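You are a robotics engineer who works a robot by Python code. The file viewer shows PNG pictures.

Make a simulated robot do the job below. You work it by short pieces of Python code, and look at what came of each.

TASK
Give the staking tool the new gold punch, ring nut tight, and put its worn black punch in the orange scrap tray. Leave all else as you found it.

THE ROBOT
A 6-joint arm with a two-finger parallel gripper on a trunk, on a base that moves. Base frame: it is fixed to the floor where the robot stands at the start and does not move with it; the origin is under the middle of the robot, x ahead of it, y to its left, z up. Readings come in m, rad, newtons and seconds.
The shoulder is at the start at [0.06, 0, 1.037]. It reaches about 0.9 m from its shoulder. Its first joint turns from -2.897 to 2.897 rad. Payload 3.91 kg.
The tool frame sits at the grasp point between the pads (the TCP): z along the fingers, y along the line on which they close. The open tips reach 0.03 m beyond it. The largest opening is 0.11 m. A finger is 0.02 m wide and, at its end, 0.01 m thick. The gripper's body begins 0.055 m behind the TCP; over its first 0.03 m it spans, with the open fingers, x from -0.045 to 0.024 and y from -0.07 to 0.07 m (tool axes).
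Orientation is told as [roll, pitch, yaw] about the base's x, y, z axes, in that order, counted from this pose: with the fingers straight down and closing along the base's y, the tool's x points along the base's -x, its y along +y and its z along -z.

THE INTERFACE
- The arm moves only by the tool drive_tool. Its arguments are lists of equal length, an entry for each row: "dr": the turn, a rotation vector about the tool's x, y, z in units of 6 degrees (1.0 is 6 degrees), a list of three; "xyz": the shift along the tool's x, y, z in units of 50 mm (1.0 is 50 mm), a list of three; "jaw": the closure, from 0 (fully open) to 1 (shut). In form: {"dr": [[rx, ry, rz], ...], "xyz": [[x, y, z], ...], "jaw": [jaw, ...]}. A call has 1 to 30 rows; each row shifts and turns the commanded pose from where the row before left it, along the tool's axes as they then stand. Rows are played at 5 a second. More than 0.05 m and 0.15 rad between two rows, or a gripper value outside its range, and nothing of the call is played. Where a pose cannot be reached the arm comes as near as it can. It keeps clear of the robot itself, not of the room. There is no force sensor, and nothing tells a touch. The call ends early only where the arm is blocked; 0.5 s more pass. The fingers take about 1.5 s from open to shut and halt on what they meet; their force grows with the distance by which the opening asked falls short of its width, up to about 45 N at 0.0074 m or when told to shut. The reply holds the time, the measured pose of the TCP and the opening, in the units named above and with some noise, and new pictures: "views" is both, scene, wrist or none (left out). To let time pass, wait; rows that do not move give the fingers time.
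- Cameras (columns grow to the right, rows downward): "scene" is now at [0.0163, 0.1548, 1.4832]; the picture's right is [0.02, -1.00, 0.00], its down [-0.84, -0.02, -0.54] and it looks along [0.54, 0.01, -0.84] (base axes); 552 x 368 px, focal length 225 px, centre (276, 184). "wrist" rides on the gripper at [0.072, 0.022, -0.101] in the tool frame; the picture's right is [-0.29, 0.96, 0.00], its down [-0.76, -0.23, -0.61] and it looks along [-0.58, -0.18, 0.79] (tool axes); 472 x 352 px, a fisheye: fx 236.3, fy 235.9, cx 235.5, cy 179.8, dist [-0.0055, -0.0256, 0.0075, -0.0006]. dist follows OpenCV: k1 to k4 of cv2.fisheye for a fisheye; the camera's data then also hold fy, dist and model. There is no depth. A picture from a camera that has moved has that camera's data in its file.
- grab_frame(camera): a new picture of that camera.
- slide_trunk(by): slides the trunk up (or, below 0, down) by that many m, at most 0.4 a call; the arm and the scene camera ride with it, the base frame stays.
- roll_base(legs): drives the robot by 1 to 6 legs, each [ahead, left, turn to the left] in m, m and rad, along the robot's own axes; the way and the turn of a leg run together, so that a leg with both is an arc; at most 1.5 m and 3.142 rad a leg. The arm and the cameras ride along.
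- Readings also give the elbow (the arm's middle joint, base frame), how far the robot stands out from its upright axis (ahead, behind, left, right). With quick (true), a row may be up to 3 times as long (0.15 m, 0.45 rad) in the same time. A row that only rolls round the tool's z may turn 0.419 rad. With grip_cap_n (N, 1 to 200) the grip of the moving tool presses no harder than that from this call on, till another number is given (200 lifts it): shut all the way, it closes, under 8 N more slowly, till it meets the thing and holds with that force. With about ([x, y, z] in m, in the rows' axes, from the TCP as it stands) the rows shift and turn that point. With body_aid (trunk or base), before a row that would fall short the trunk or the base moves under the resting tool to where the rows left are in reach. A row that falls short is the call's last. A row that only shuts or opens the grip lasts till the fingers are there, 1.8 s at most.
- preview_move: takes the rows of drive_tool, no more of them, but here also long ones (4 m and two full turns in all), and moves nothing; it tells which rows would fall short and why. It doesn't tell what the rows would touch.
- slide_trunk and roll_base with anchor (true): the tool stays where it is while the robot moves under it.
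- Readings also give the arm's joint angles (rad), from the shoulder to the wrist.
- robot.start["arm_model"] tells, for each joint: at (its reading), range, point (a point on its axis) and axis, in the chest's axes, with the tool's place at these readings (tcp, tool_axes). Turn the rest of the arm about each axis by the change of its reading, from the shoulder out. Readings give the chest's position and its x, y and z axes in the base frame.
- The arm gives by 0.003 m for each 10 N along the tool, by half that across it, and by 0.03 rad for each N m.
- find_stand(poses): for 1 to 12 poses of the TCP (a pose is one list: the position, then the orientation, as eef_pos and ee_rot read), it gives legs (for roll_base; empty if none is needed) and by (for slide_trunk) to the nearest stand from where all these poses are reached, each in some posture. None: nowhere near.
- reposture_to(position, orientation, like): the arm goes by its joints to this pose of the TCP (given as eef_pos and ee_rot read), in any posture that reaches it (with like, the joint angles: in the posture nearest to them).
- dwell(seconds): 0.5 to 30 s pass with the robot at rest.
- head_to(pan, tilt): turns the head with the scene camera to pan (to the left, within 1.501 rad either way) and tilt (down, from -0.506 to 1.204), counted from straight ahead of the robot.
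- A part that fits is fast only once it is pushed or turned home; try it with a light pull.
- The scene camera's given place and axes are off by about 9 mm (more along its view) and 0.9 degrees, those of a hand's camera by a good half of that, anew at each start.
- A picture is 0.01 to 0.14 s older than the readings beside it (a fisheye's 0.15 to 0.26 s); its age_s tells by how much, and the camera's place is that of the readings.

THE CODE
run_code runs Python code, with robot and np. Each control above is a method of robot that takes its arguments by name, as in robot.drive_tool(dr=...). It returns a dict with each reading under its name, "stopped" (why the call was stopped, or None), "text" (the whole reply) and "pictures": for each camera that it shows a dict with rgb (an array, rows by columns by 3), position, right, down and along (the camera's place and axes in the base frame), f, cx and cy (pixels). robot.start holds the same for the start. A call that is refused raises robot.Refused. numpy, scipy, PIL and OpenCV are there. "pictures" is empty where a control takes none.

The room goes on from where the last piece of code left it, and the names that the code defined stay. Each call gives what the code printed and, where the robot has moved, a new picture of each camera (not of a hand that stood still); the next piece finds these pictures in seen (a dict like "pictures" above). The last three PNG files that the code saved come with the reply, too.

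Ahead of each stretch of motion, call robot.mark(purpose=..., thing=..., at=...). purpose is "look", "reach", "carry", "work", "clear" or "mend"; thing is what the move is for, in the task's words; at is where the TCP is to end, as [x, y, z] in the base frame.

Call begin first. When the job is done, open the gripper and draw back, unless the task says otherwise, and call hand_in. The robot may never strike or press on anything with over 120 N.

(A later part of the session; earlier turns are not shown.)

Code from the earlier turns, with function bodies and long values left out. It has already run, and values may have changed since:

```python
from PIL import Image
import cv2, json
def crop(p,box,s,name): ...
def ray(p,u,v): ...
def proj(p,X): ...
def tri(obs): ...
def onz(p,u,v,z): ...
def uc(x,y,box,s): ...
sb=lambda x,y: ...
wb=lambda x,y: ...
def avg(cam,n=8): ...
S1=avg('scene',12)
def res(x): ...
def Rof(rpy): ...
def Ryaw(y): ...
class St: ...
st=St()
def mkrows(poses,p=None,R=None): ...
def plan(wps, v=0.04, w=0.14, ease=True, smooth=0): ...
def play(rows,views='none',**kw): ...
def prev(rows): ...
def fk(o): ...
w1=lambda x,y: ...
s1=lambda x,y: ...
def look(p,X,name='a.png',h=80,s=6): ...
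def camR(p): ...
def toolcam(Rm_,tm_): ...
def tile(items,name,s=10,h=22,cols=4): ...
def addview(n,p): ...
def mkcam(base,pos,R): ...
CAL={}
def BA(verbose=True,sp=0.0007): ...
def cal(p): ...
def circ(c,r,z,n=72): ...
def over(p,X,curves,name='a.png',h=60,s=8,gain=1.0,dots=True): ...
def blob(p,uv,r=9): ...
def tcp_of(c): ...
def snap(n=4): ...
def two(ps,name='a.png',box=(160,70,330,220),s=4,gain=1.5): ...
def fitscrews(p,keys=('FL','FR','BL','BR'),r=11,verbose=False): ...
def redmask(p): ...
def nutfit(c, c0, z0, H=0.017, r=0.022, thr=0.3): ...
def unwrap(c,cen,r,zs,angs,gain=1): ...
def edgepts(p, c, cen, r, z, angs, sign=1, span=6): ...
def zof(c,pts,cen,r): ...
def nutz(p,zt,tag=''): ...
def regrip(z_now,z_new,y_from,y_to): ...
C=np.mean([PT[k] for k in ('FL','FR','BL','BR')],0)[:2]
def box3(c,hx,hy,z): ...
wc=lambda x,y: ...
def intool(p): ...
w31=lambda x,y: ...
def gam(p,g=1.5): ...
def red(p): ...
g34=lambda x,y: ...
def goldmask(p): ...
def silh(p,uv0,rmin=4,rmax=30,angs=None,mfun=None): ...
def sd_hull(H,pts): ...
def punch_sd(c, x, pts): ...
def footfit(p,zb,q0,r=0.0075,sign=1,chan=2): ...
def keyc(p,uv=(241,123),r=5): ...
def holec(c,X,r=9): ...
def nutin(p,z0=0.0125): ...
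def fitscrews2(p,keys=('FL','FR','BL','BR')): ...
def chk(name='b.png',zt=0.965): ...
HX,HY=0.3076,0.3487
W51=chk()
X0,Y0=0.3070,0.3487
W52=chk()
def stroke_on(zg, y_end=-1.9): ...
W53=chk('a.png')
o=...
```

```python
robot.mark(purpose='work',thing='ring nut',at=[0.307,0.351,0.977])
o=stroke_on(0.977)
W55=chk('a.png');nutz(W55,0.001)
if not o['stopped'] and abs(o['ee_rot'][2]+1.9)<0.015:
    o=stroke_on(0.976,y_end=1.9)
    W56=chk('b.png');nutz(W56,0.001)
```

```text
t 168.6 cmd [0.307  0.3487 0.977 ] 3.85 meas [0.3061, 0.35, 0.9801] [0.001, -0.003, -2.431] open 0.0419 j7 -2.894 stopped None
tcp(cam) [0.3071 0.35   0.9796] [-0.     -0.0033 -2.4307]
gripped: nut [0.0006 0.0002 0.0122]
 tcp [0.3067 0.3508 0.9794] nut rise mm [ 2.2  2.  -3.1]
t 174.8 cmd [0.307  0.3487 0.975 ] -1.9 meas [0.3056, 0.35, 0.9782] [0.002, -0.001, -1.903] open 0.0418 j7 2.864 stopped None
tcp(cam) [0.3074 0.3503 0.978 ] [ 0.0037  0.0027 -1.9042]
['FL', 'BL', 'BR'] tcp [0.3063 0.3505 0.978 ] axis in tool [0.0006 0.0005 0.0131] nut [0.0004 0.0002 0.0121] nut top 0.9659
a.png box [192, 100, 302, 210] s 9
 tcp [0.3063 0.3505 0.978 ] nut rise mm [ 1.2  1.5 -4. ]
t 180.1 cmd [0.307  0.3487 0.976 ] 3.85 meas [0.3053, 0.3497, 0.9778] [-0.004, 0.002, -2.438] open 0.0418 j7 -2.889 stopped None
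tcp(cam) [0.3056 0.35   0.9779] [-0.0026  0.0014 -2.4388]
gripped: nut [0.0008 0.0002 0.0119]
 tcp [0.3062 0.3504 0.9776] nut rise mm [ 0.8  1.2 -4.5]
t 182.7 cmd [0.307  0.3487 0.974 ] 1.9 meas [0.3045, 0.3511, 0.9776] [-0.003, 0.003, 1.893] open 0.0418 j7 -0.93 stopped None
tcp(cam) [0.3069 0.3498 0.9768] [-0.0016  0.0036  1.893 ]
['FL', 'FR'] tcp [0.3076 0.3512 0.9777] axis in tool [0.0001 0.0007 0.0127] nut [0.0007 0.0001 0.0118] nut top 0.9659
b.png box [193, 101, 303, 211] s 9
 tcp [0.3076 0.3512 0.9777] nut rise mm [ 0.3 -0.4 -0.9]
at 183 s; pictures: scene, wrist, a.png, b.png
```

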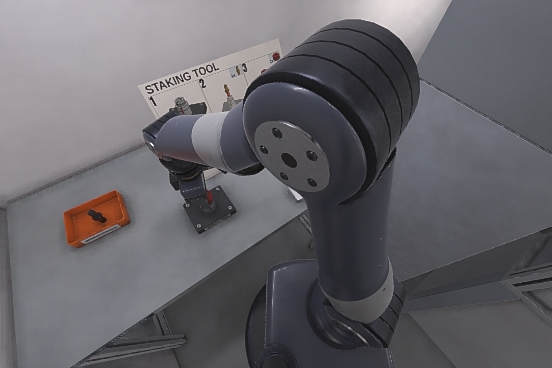

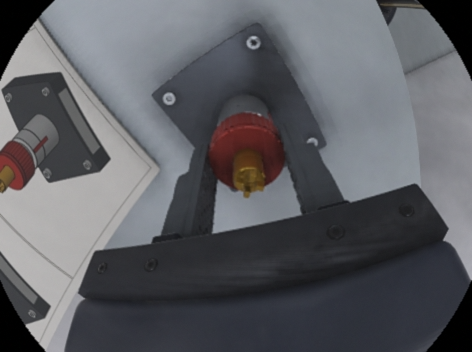

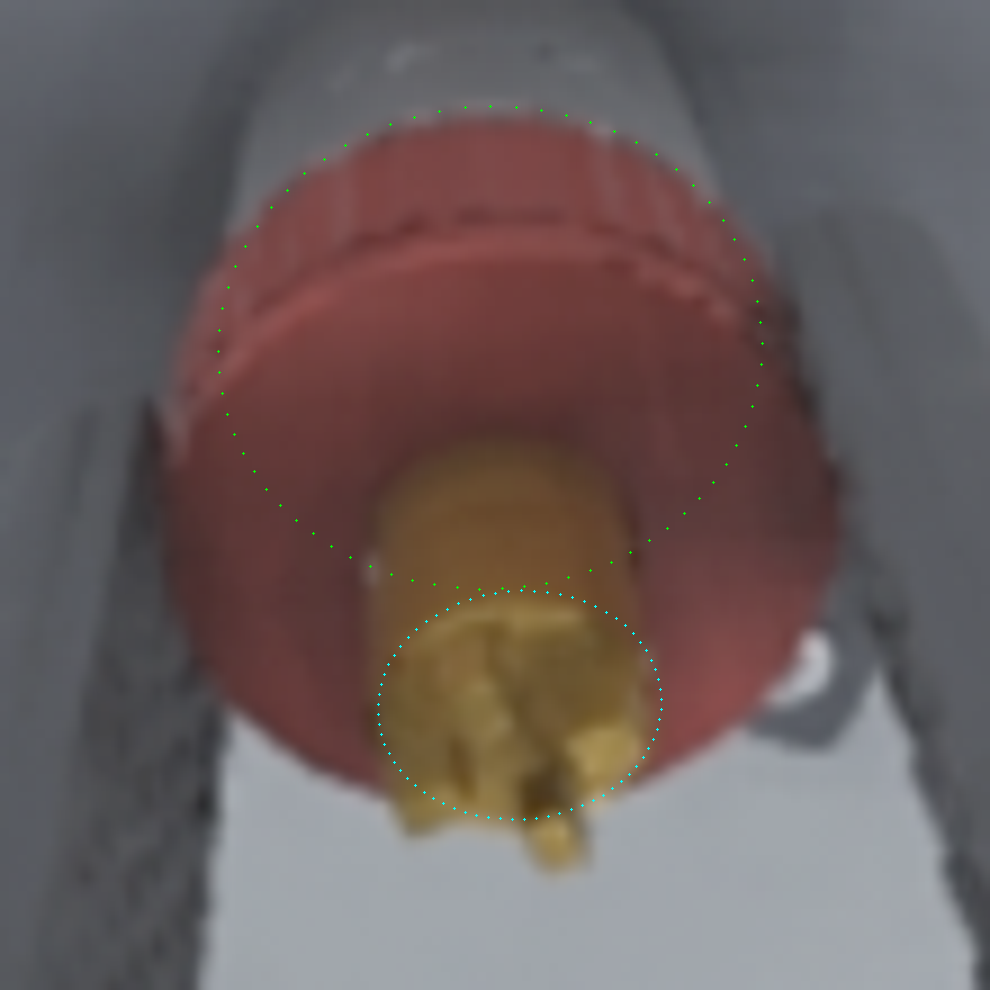

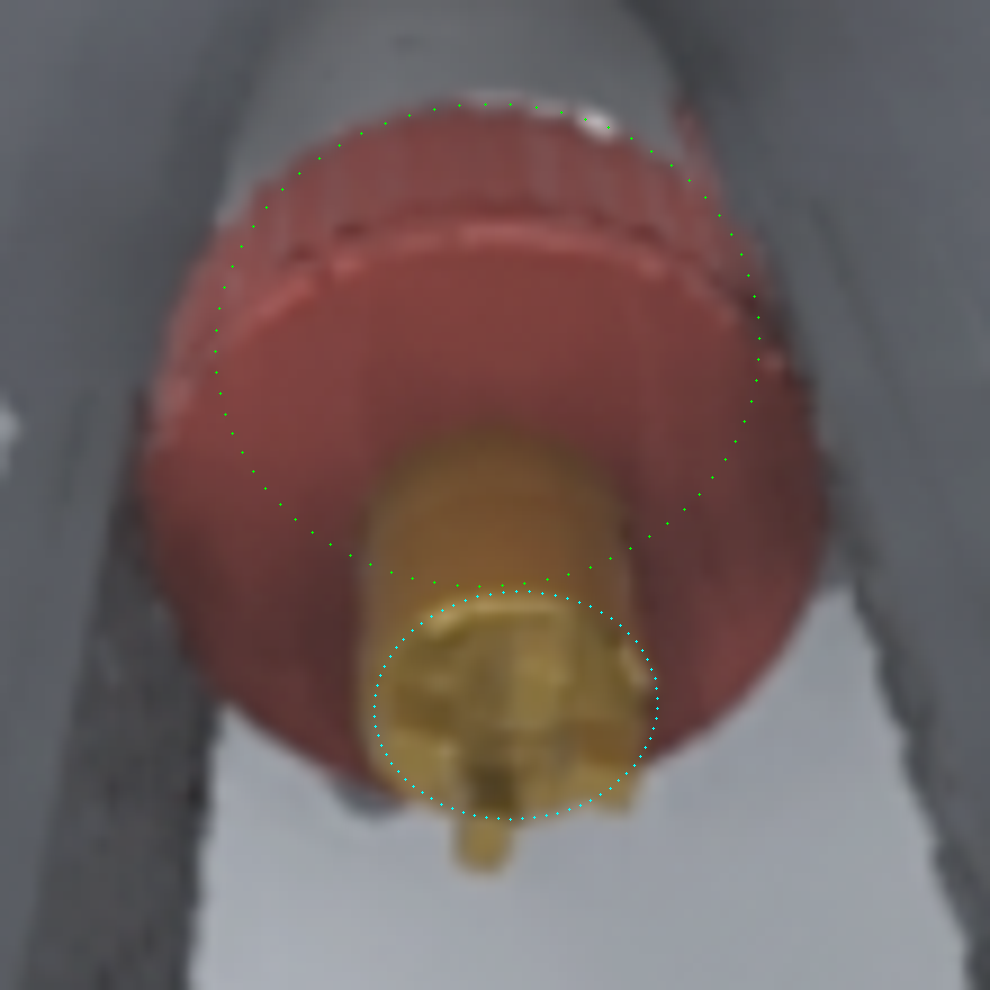

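```python
def knurl(p):
    c=intool(p);n=nutin(p)[0];aa=np.linspace(-0.8,0.8,400);a0=np.arctan2(CAL['tm'][1],CAL['tm'][0])
    im=unwrap(c,n[:2],0.022,np.linspace(n[2]+0.006,n[2]+0.016,20),a0+aa)
    g=im[...,1].mean(0);g=g-cv2.GaussianBlur(g[None],(0,0),20)[0]
    z=(g*np.hanning(400)*np.exp(1j*36*aa)).sum();return round(float(np.angle(z))/36,3),round(abs(z))
print(knurl(W56))
KP=[]
while st.yaw>-0.6:
    y=st.yaw
    o=play(np.array([[X0,Y0,0.974,y-0.125,1],[X0,Y0,0.974,y-0.25,1]]))
    lag=(o['ee_rot'][2]-st.yaw+np.pi)%(2*np.pi)-np.pi
    p=avg('wrist',4);KP.append(p);print('   lag',round(lag,3),'knurl',knurl(p))
    if o['stopped'] or lag>0.012: break
```

```text
(0.03, 48)
t 183.4 cmd [0.307  0.3487 0.974 ] 1.65 meas [0.3046, 0.3511, 0.9776] [-0.003, -0.001, 1.652] open 0.0418 j7 -0.689 stopped None
   lag 0.002 knurl (0.016, 42)
t 184.1 cmd [0.307  0.3487 0.974 ] 1.4 meas [0.3048, 0.3511, 0.9776] [-0.003, 0.001, 1.415] open 0.0418 j7 -0.454 stopped None
   lag 0.015 knurl (-0.006, 92)
at 184 s; pictures: scene, wrist
```

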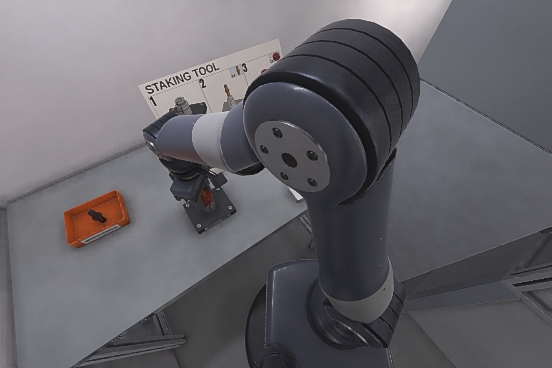

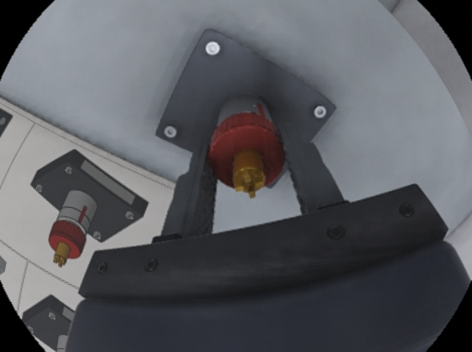

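```python
for i in range(3):
    y=st.yaw
    o=play(np.array([[X0,Y0,0.974,y-0.1,1]]))
    lag=(o['ee_rot'][2]-st.yaw+np.pi)%(2*np.pi)-np.pi
    p=avg('wrist',8);KP.append(p);print('   lag',round(lag,3),'knurl',knurl(p))
    if o['stopped'] or lag>0.04: break
def strips(ps,name='a.png'):
    out=[]
    for p in ps:
        c=intool(p);n=nutin(p)[0];a0=np.arctan2(CAL['tm'][1],CAL['tm'][0])
        im=unwrap(c,n[:2],0.022,np.linspace(n[2]-0.004,n[2]+0.03,120),a0+np.linspace(-1.0,1.0,1000))
        out.append(np.clip((im-20)*2.2,0,255).astype(np.uint8))
    Image.fromarray(np.vstack(out)).save(name)
strips([W56]+KP)
```

```text
t 184.6 cmd [0.307  0.3487 0.974 ] 1.3 meas [0.3048, 0.3511, 0.9775] [-0.001, 0.0, 1.324] open 0.0418 j7 -0.361 stopped None
   lag 0.024 knurl (-0.019, 117)
t 185.1 cmd [0.307  0.3487 0.974 ] 1.2 meas [0.3048, 0.3511, 0.9775] [-0.003, -0.001, 1.23] open 0.0417 j7 -0.264 stopped None
   lag 0.03 knurl (-0.021, 129)
t 185.7 cmd [0.307  0.3487 0.974 ] 1.1 meas [0.3053, 0.3512, 0.9763] [-0.001, -0.003, 1.12] open 0.0425 j7 -0.159 stopped None
   lag 0.02 knurl (0.055, 82)
at 186 s; pictures: scene, wrist, a.png
```

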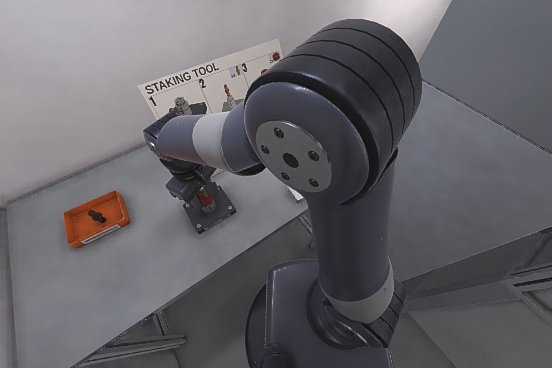

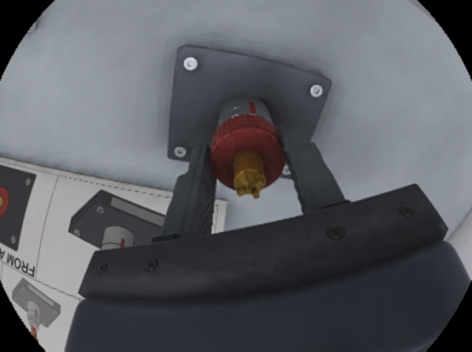

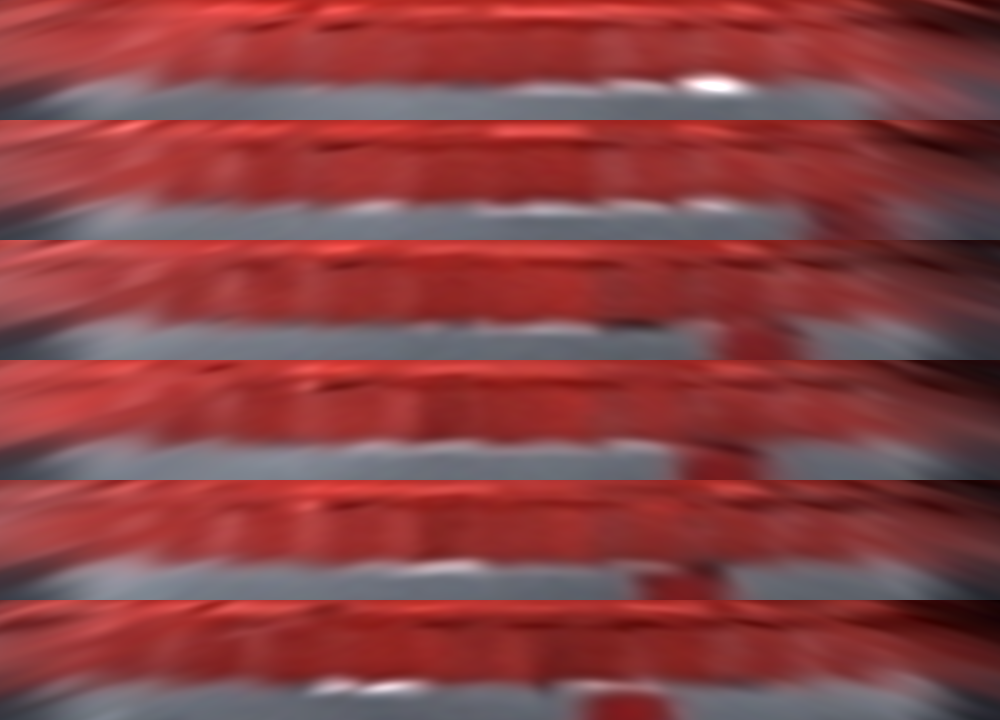

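```python
for i in range(3):
    y=st.yaw
    o=play(np.array([[X0,Y0,0.974,y-0.08,1]]))
    lag=(o['ee_rot'][2]-st.yaw+np.pi)%(2*np.pi)-np.pi
    p=avg('wrist',8);KP.append(p);print('   lag',round(lag,3),'knurl',knurl(p))
    if o['stopped'] or lag>0.05: break
out=[]
for p in KP[1:]:
    c,_=fitscrews2(p);n=nutin(p)[0];t,R=tcp_of(c);cen=t+R@n
    aa=np.linspace(3.1,5.1,1000)
    im=unwrap(c,cen[:2],0.022,np.linspace(cen[2]+0.004,cen[2]-0.03,120),aa)
    g=im[35:70,:,1].mean(0);g=g-cv2.GaussianBlur(g[None],(0,0),25)[0]
    z=(g*np.hanning(1000)*np.exp(1j*36*aa)).sum();print('world knurl phase',round(float(np.angle(z))/36,3),round(abs(z)),'top',cen.round(4))
    out.append(np.clip((im-20)*2.2,0,255).astype(np.uint8))
Image.fromarray(np.vstack(out)).save('a.png')
```

```text
t 186.3 cmd [0.307  0.3487 0.974 ] 1.02 meas [0.3055, 0.3516, 0.976] [-0.001, 0.0, 1.03] open 0.0431 j7 -0.07 stopped None
   lag 0.01 knurl (-0.009, 76)
t 186.8 cmd [0.307  0.3487 0.974 ] 0.94 meas [0.3057, 0.3517, 0.9758] [-0.002, -0.005, 0.947] open 0.0426 j7 0.012 stopped None
   lag 0.007 knurl (0.055, 81)
t 187.5 cmd [0.307  0.3487 0.974 ] 0.86 meas [0.3058, 0.3504, 0.9769] [-0.002, -0.003, 0.865] open 0.0424 j7 0.098 stopped None
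   lag 0.005 knurl (-0.044, 118)
world knurl phase -0.033 163 top [0.3075 0.3499 0.9661]
world knurl phase 0.081 107 top [0.3074 0.351  0.9652]
world knurl phase 0.004 187 top [0.3074 0.3511 0.9651]
world knurl phase -0.007 177 top [0.3071 0.3509 0.9653]
world knurl phase -0.013 230 top [0.3075 0.3505 0.9651]
world knurl phase 0.003 286 top [0.3072 0.3505 0.9652]
world knurl phase 0.013 443 top [0.3073 0.3508 0.9651]
at 187 s; pictures: scene, wrist, a.png
```

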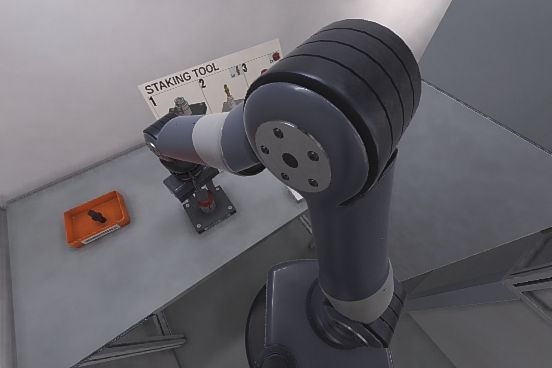

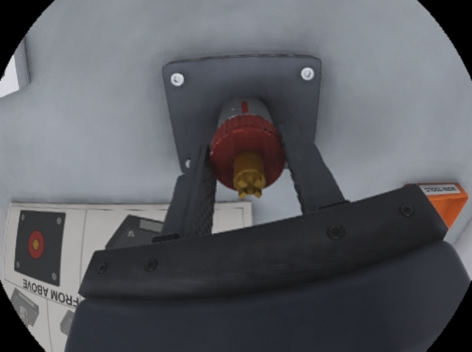

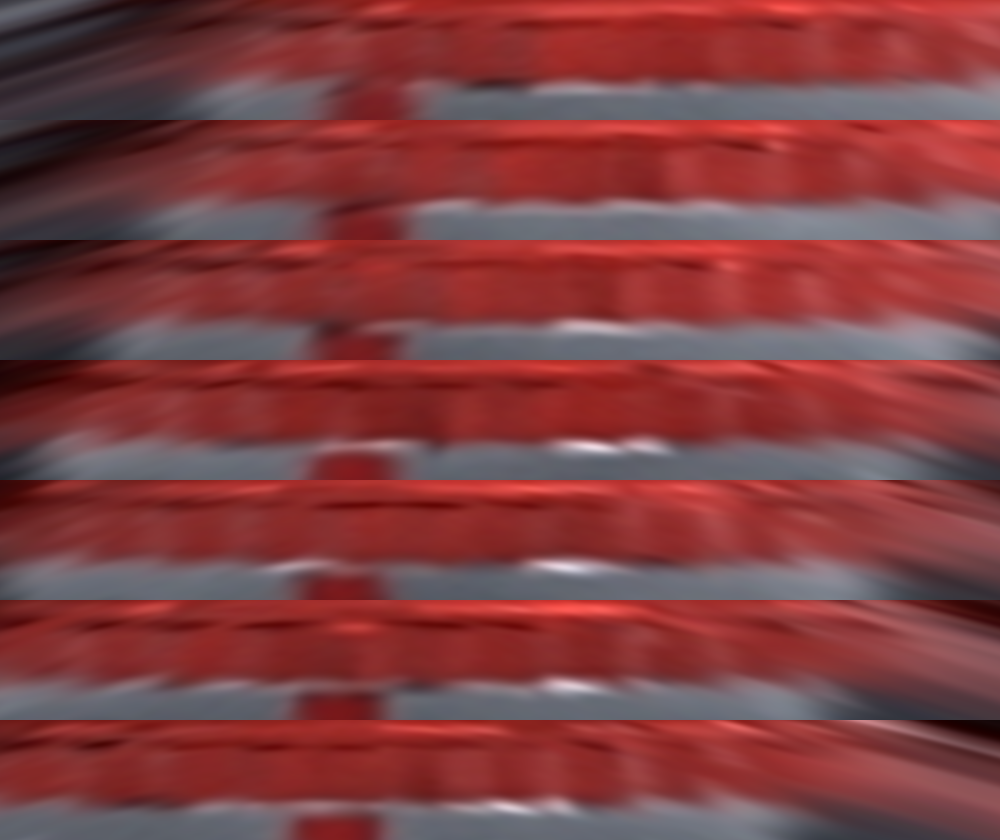

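```python
robot.mark(purpose='work',thing='ring nut',at=[0.307,0.351,0.977])
o=play(np.array([[X0,Y0,0.978,0.86,1],[X0,Y0,0.9815,0.86,1],[X0,Y0,0.9815,0.86,1]]))
W57=chk('a.png')
```

```text
t 188.2 cmd [0.307  0.3487 0.9815] 0.86 meas [0.3058, 0.3504, 0.9771] [-0.003, 0.001, 0.855] open 0.042 j7 0.106 stopped None
tcp(cam) [0.307  0.3518 0.9758] [-0.001   0.0015  0.8565]
['FL', 'FR'] tcp [0.3071 0.3509 0.9762] axis in tool [0.     0.0002 0.0112] nut [-0.0002  0.0001  0.0114] nut top 0.9647
a.png box [192, 103, 302, 213] s 9
at 188 s; pictures: scene, wrist, a.png
```

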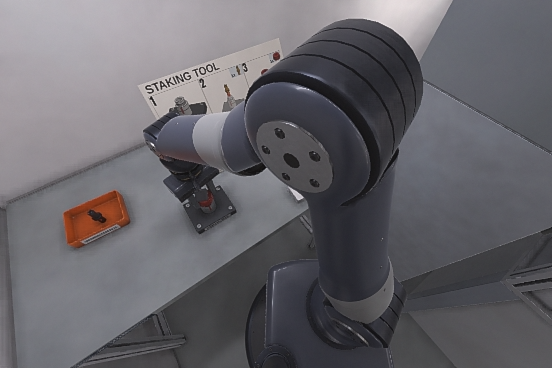

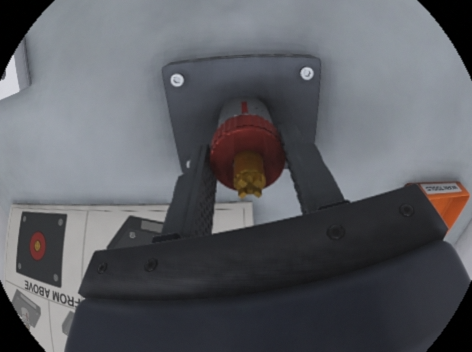

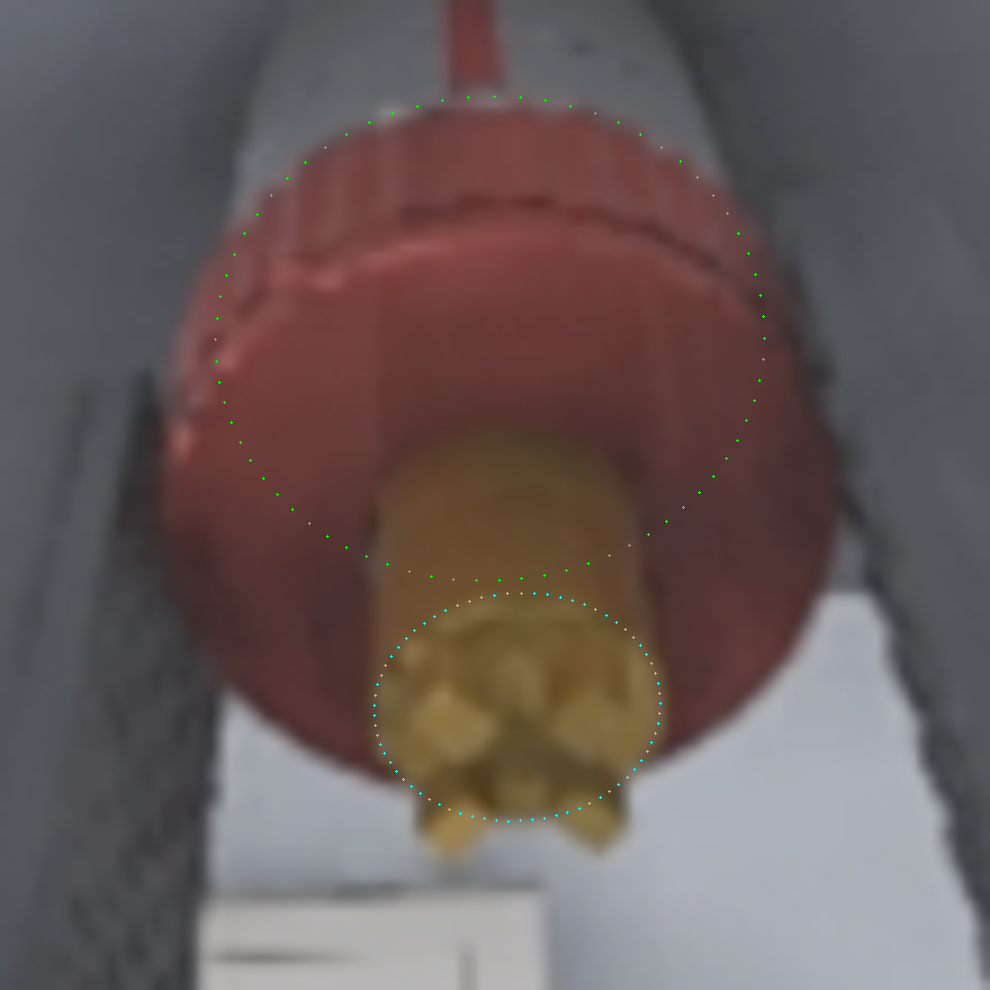

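```python
robot.mark(purpose='clear',thing='ring nut',at=[0.30,0.30,1.12])
rows=np.array([[X0,Y0,0.977,0.86,1],[X0,Y0,0.977,0.86,0.4]])
p_=st.p.copy();st.p=rows[-1,:3].copy();st.jaw=0.4
r2=plan([(X0,Y0,1.07,0.86,0.2),(0.30,0.30,1.12,0.75,0.0)],smooth=2,v=0.035);st.p=p_
o=play(np.vstack([rows,r2]))
W58=snap(8);S6=avg('scene',12)
two([S1,S6],'a.png',box=(55,150,350,260),s=3,gain=1.2)
c58=cal(W58);over(c58,[*C,0.95],[],'b.png',h=50,s=9,gain=1.3)
Image.fromarray(np.vstack([np.array(Image.fromarray(p['rgb']).crop((55,150,350,260)).resize((1180,440),Image.BICUBIC)) for p in (S1,S6)])).save('a.png')
```

```text
t 190.5 cmd [0.3  0.3  1.12] 0.75 meas [0.3006, 0.3028, 1.1223] [0.004, -0.001, 0.746] open 0.1097 j7 0.148 stopped None
tcp(cam) [0.3016 0.3025 1.1234] [0.0056 0.0005 0.7448]
b.png box [224, 59, 324, 159] s 9
at 190 s; pictures: scene, wrist, b.png, a.png
```

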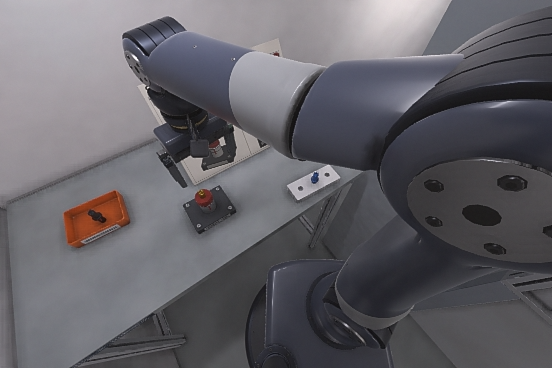

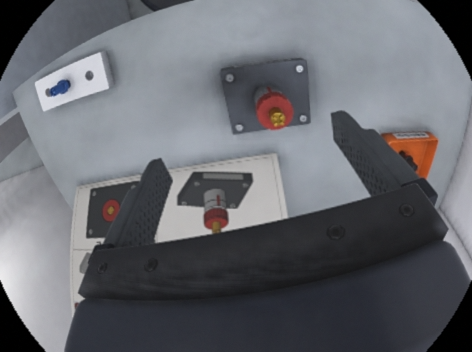

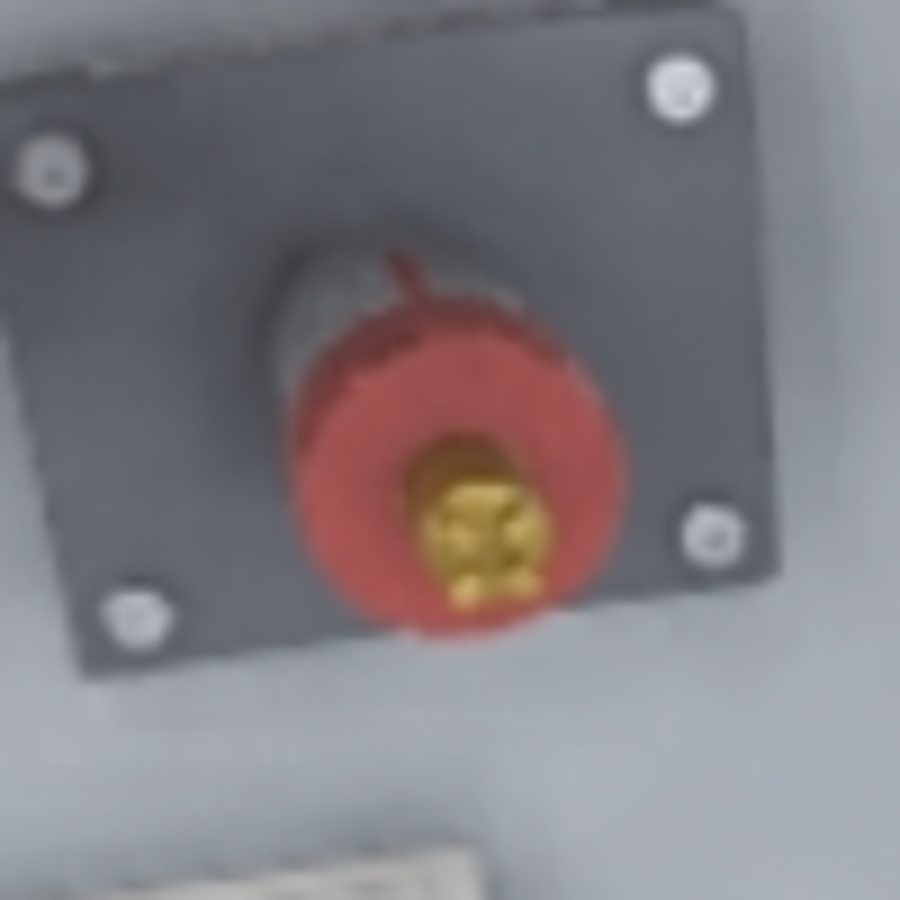

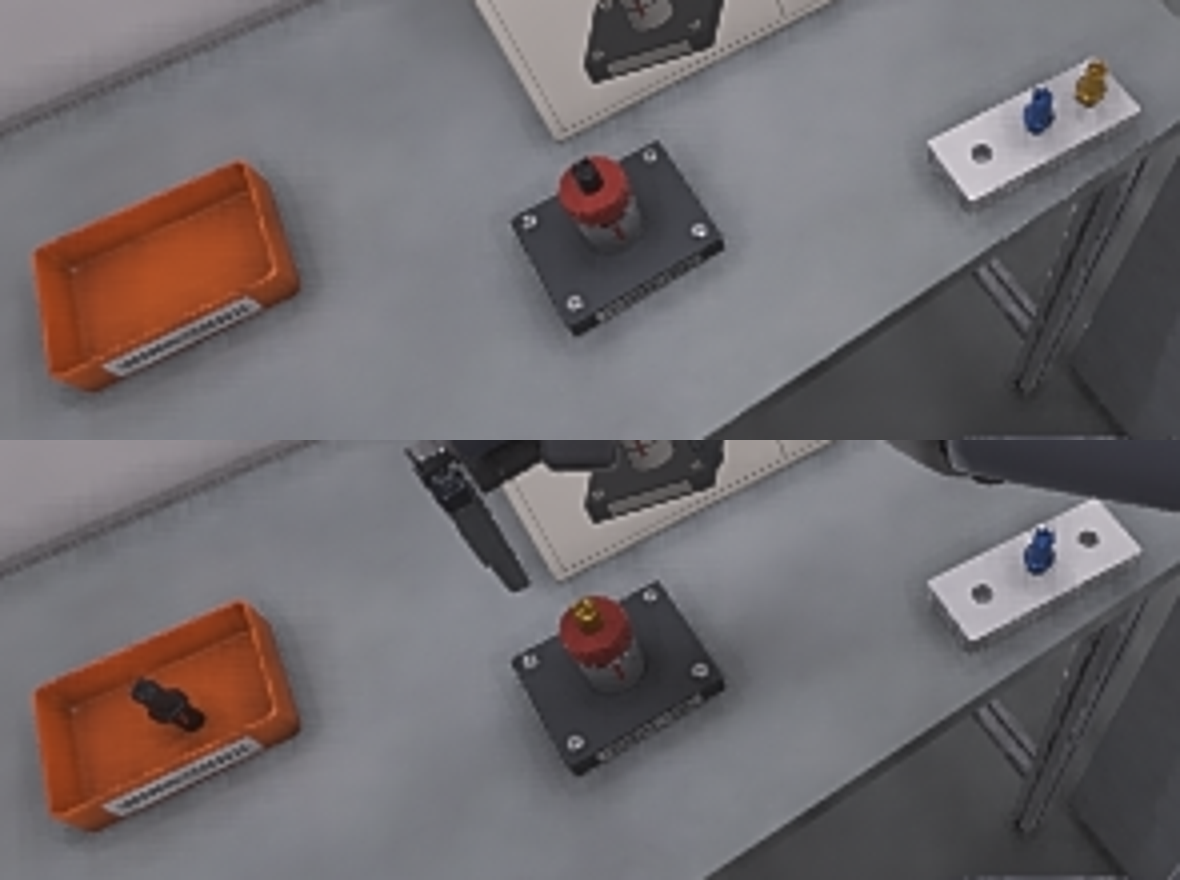

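Request:
hand_in()

```text
Handed in.
```

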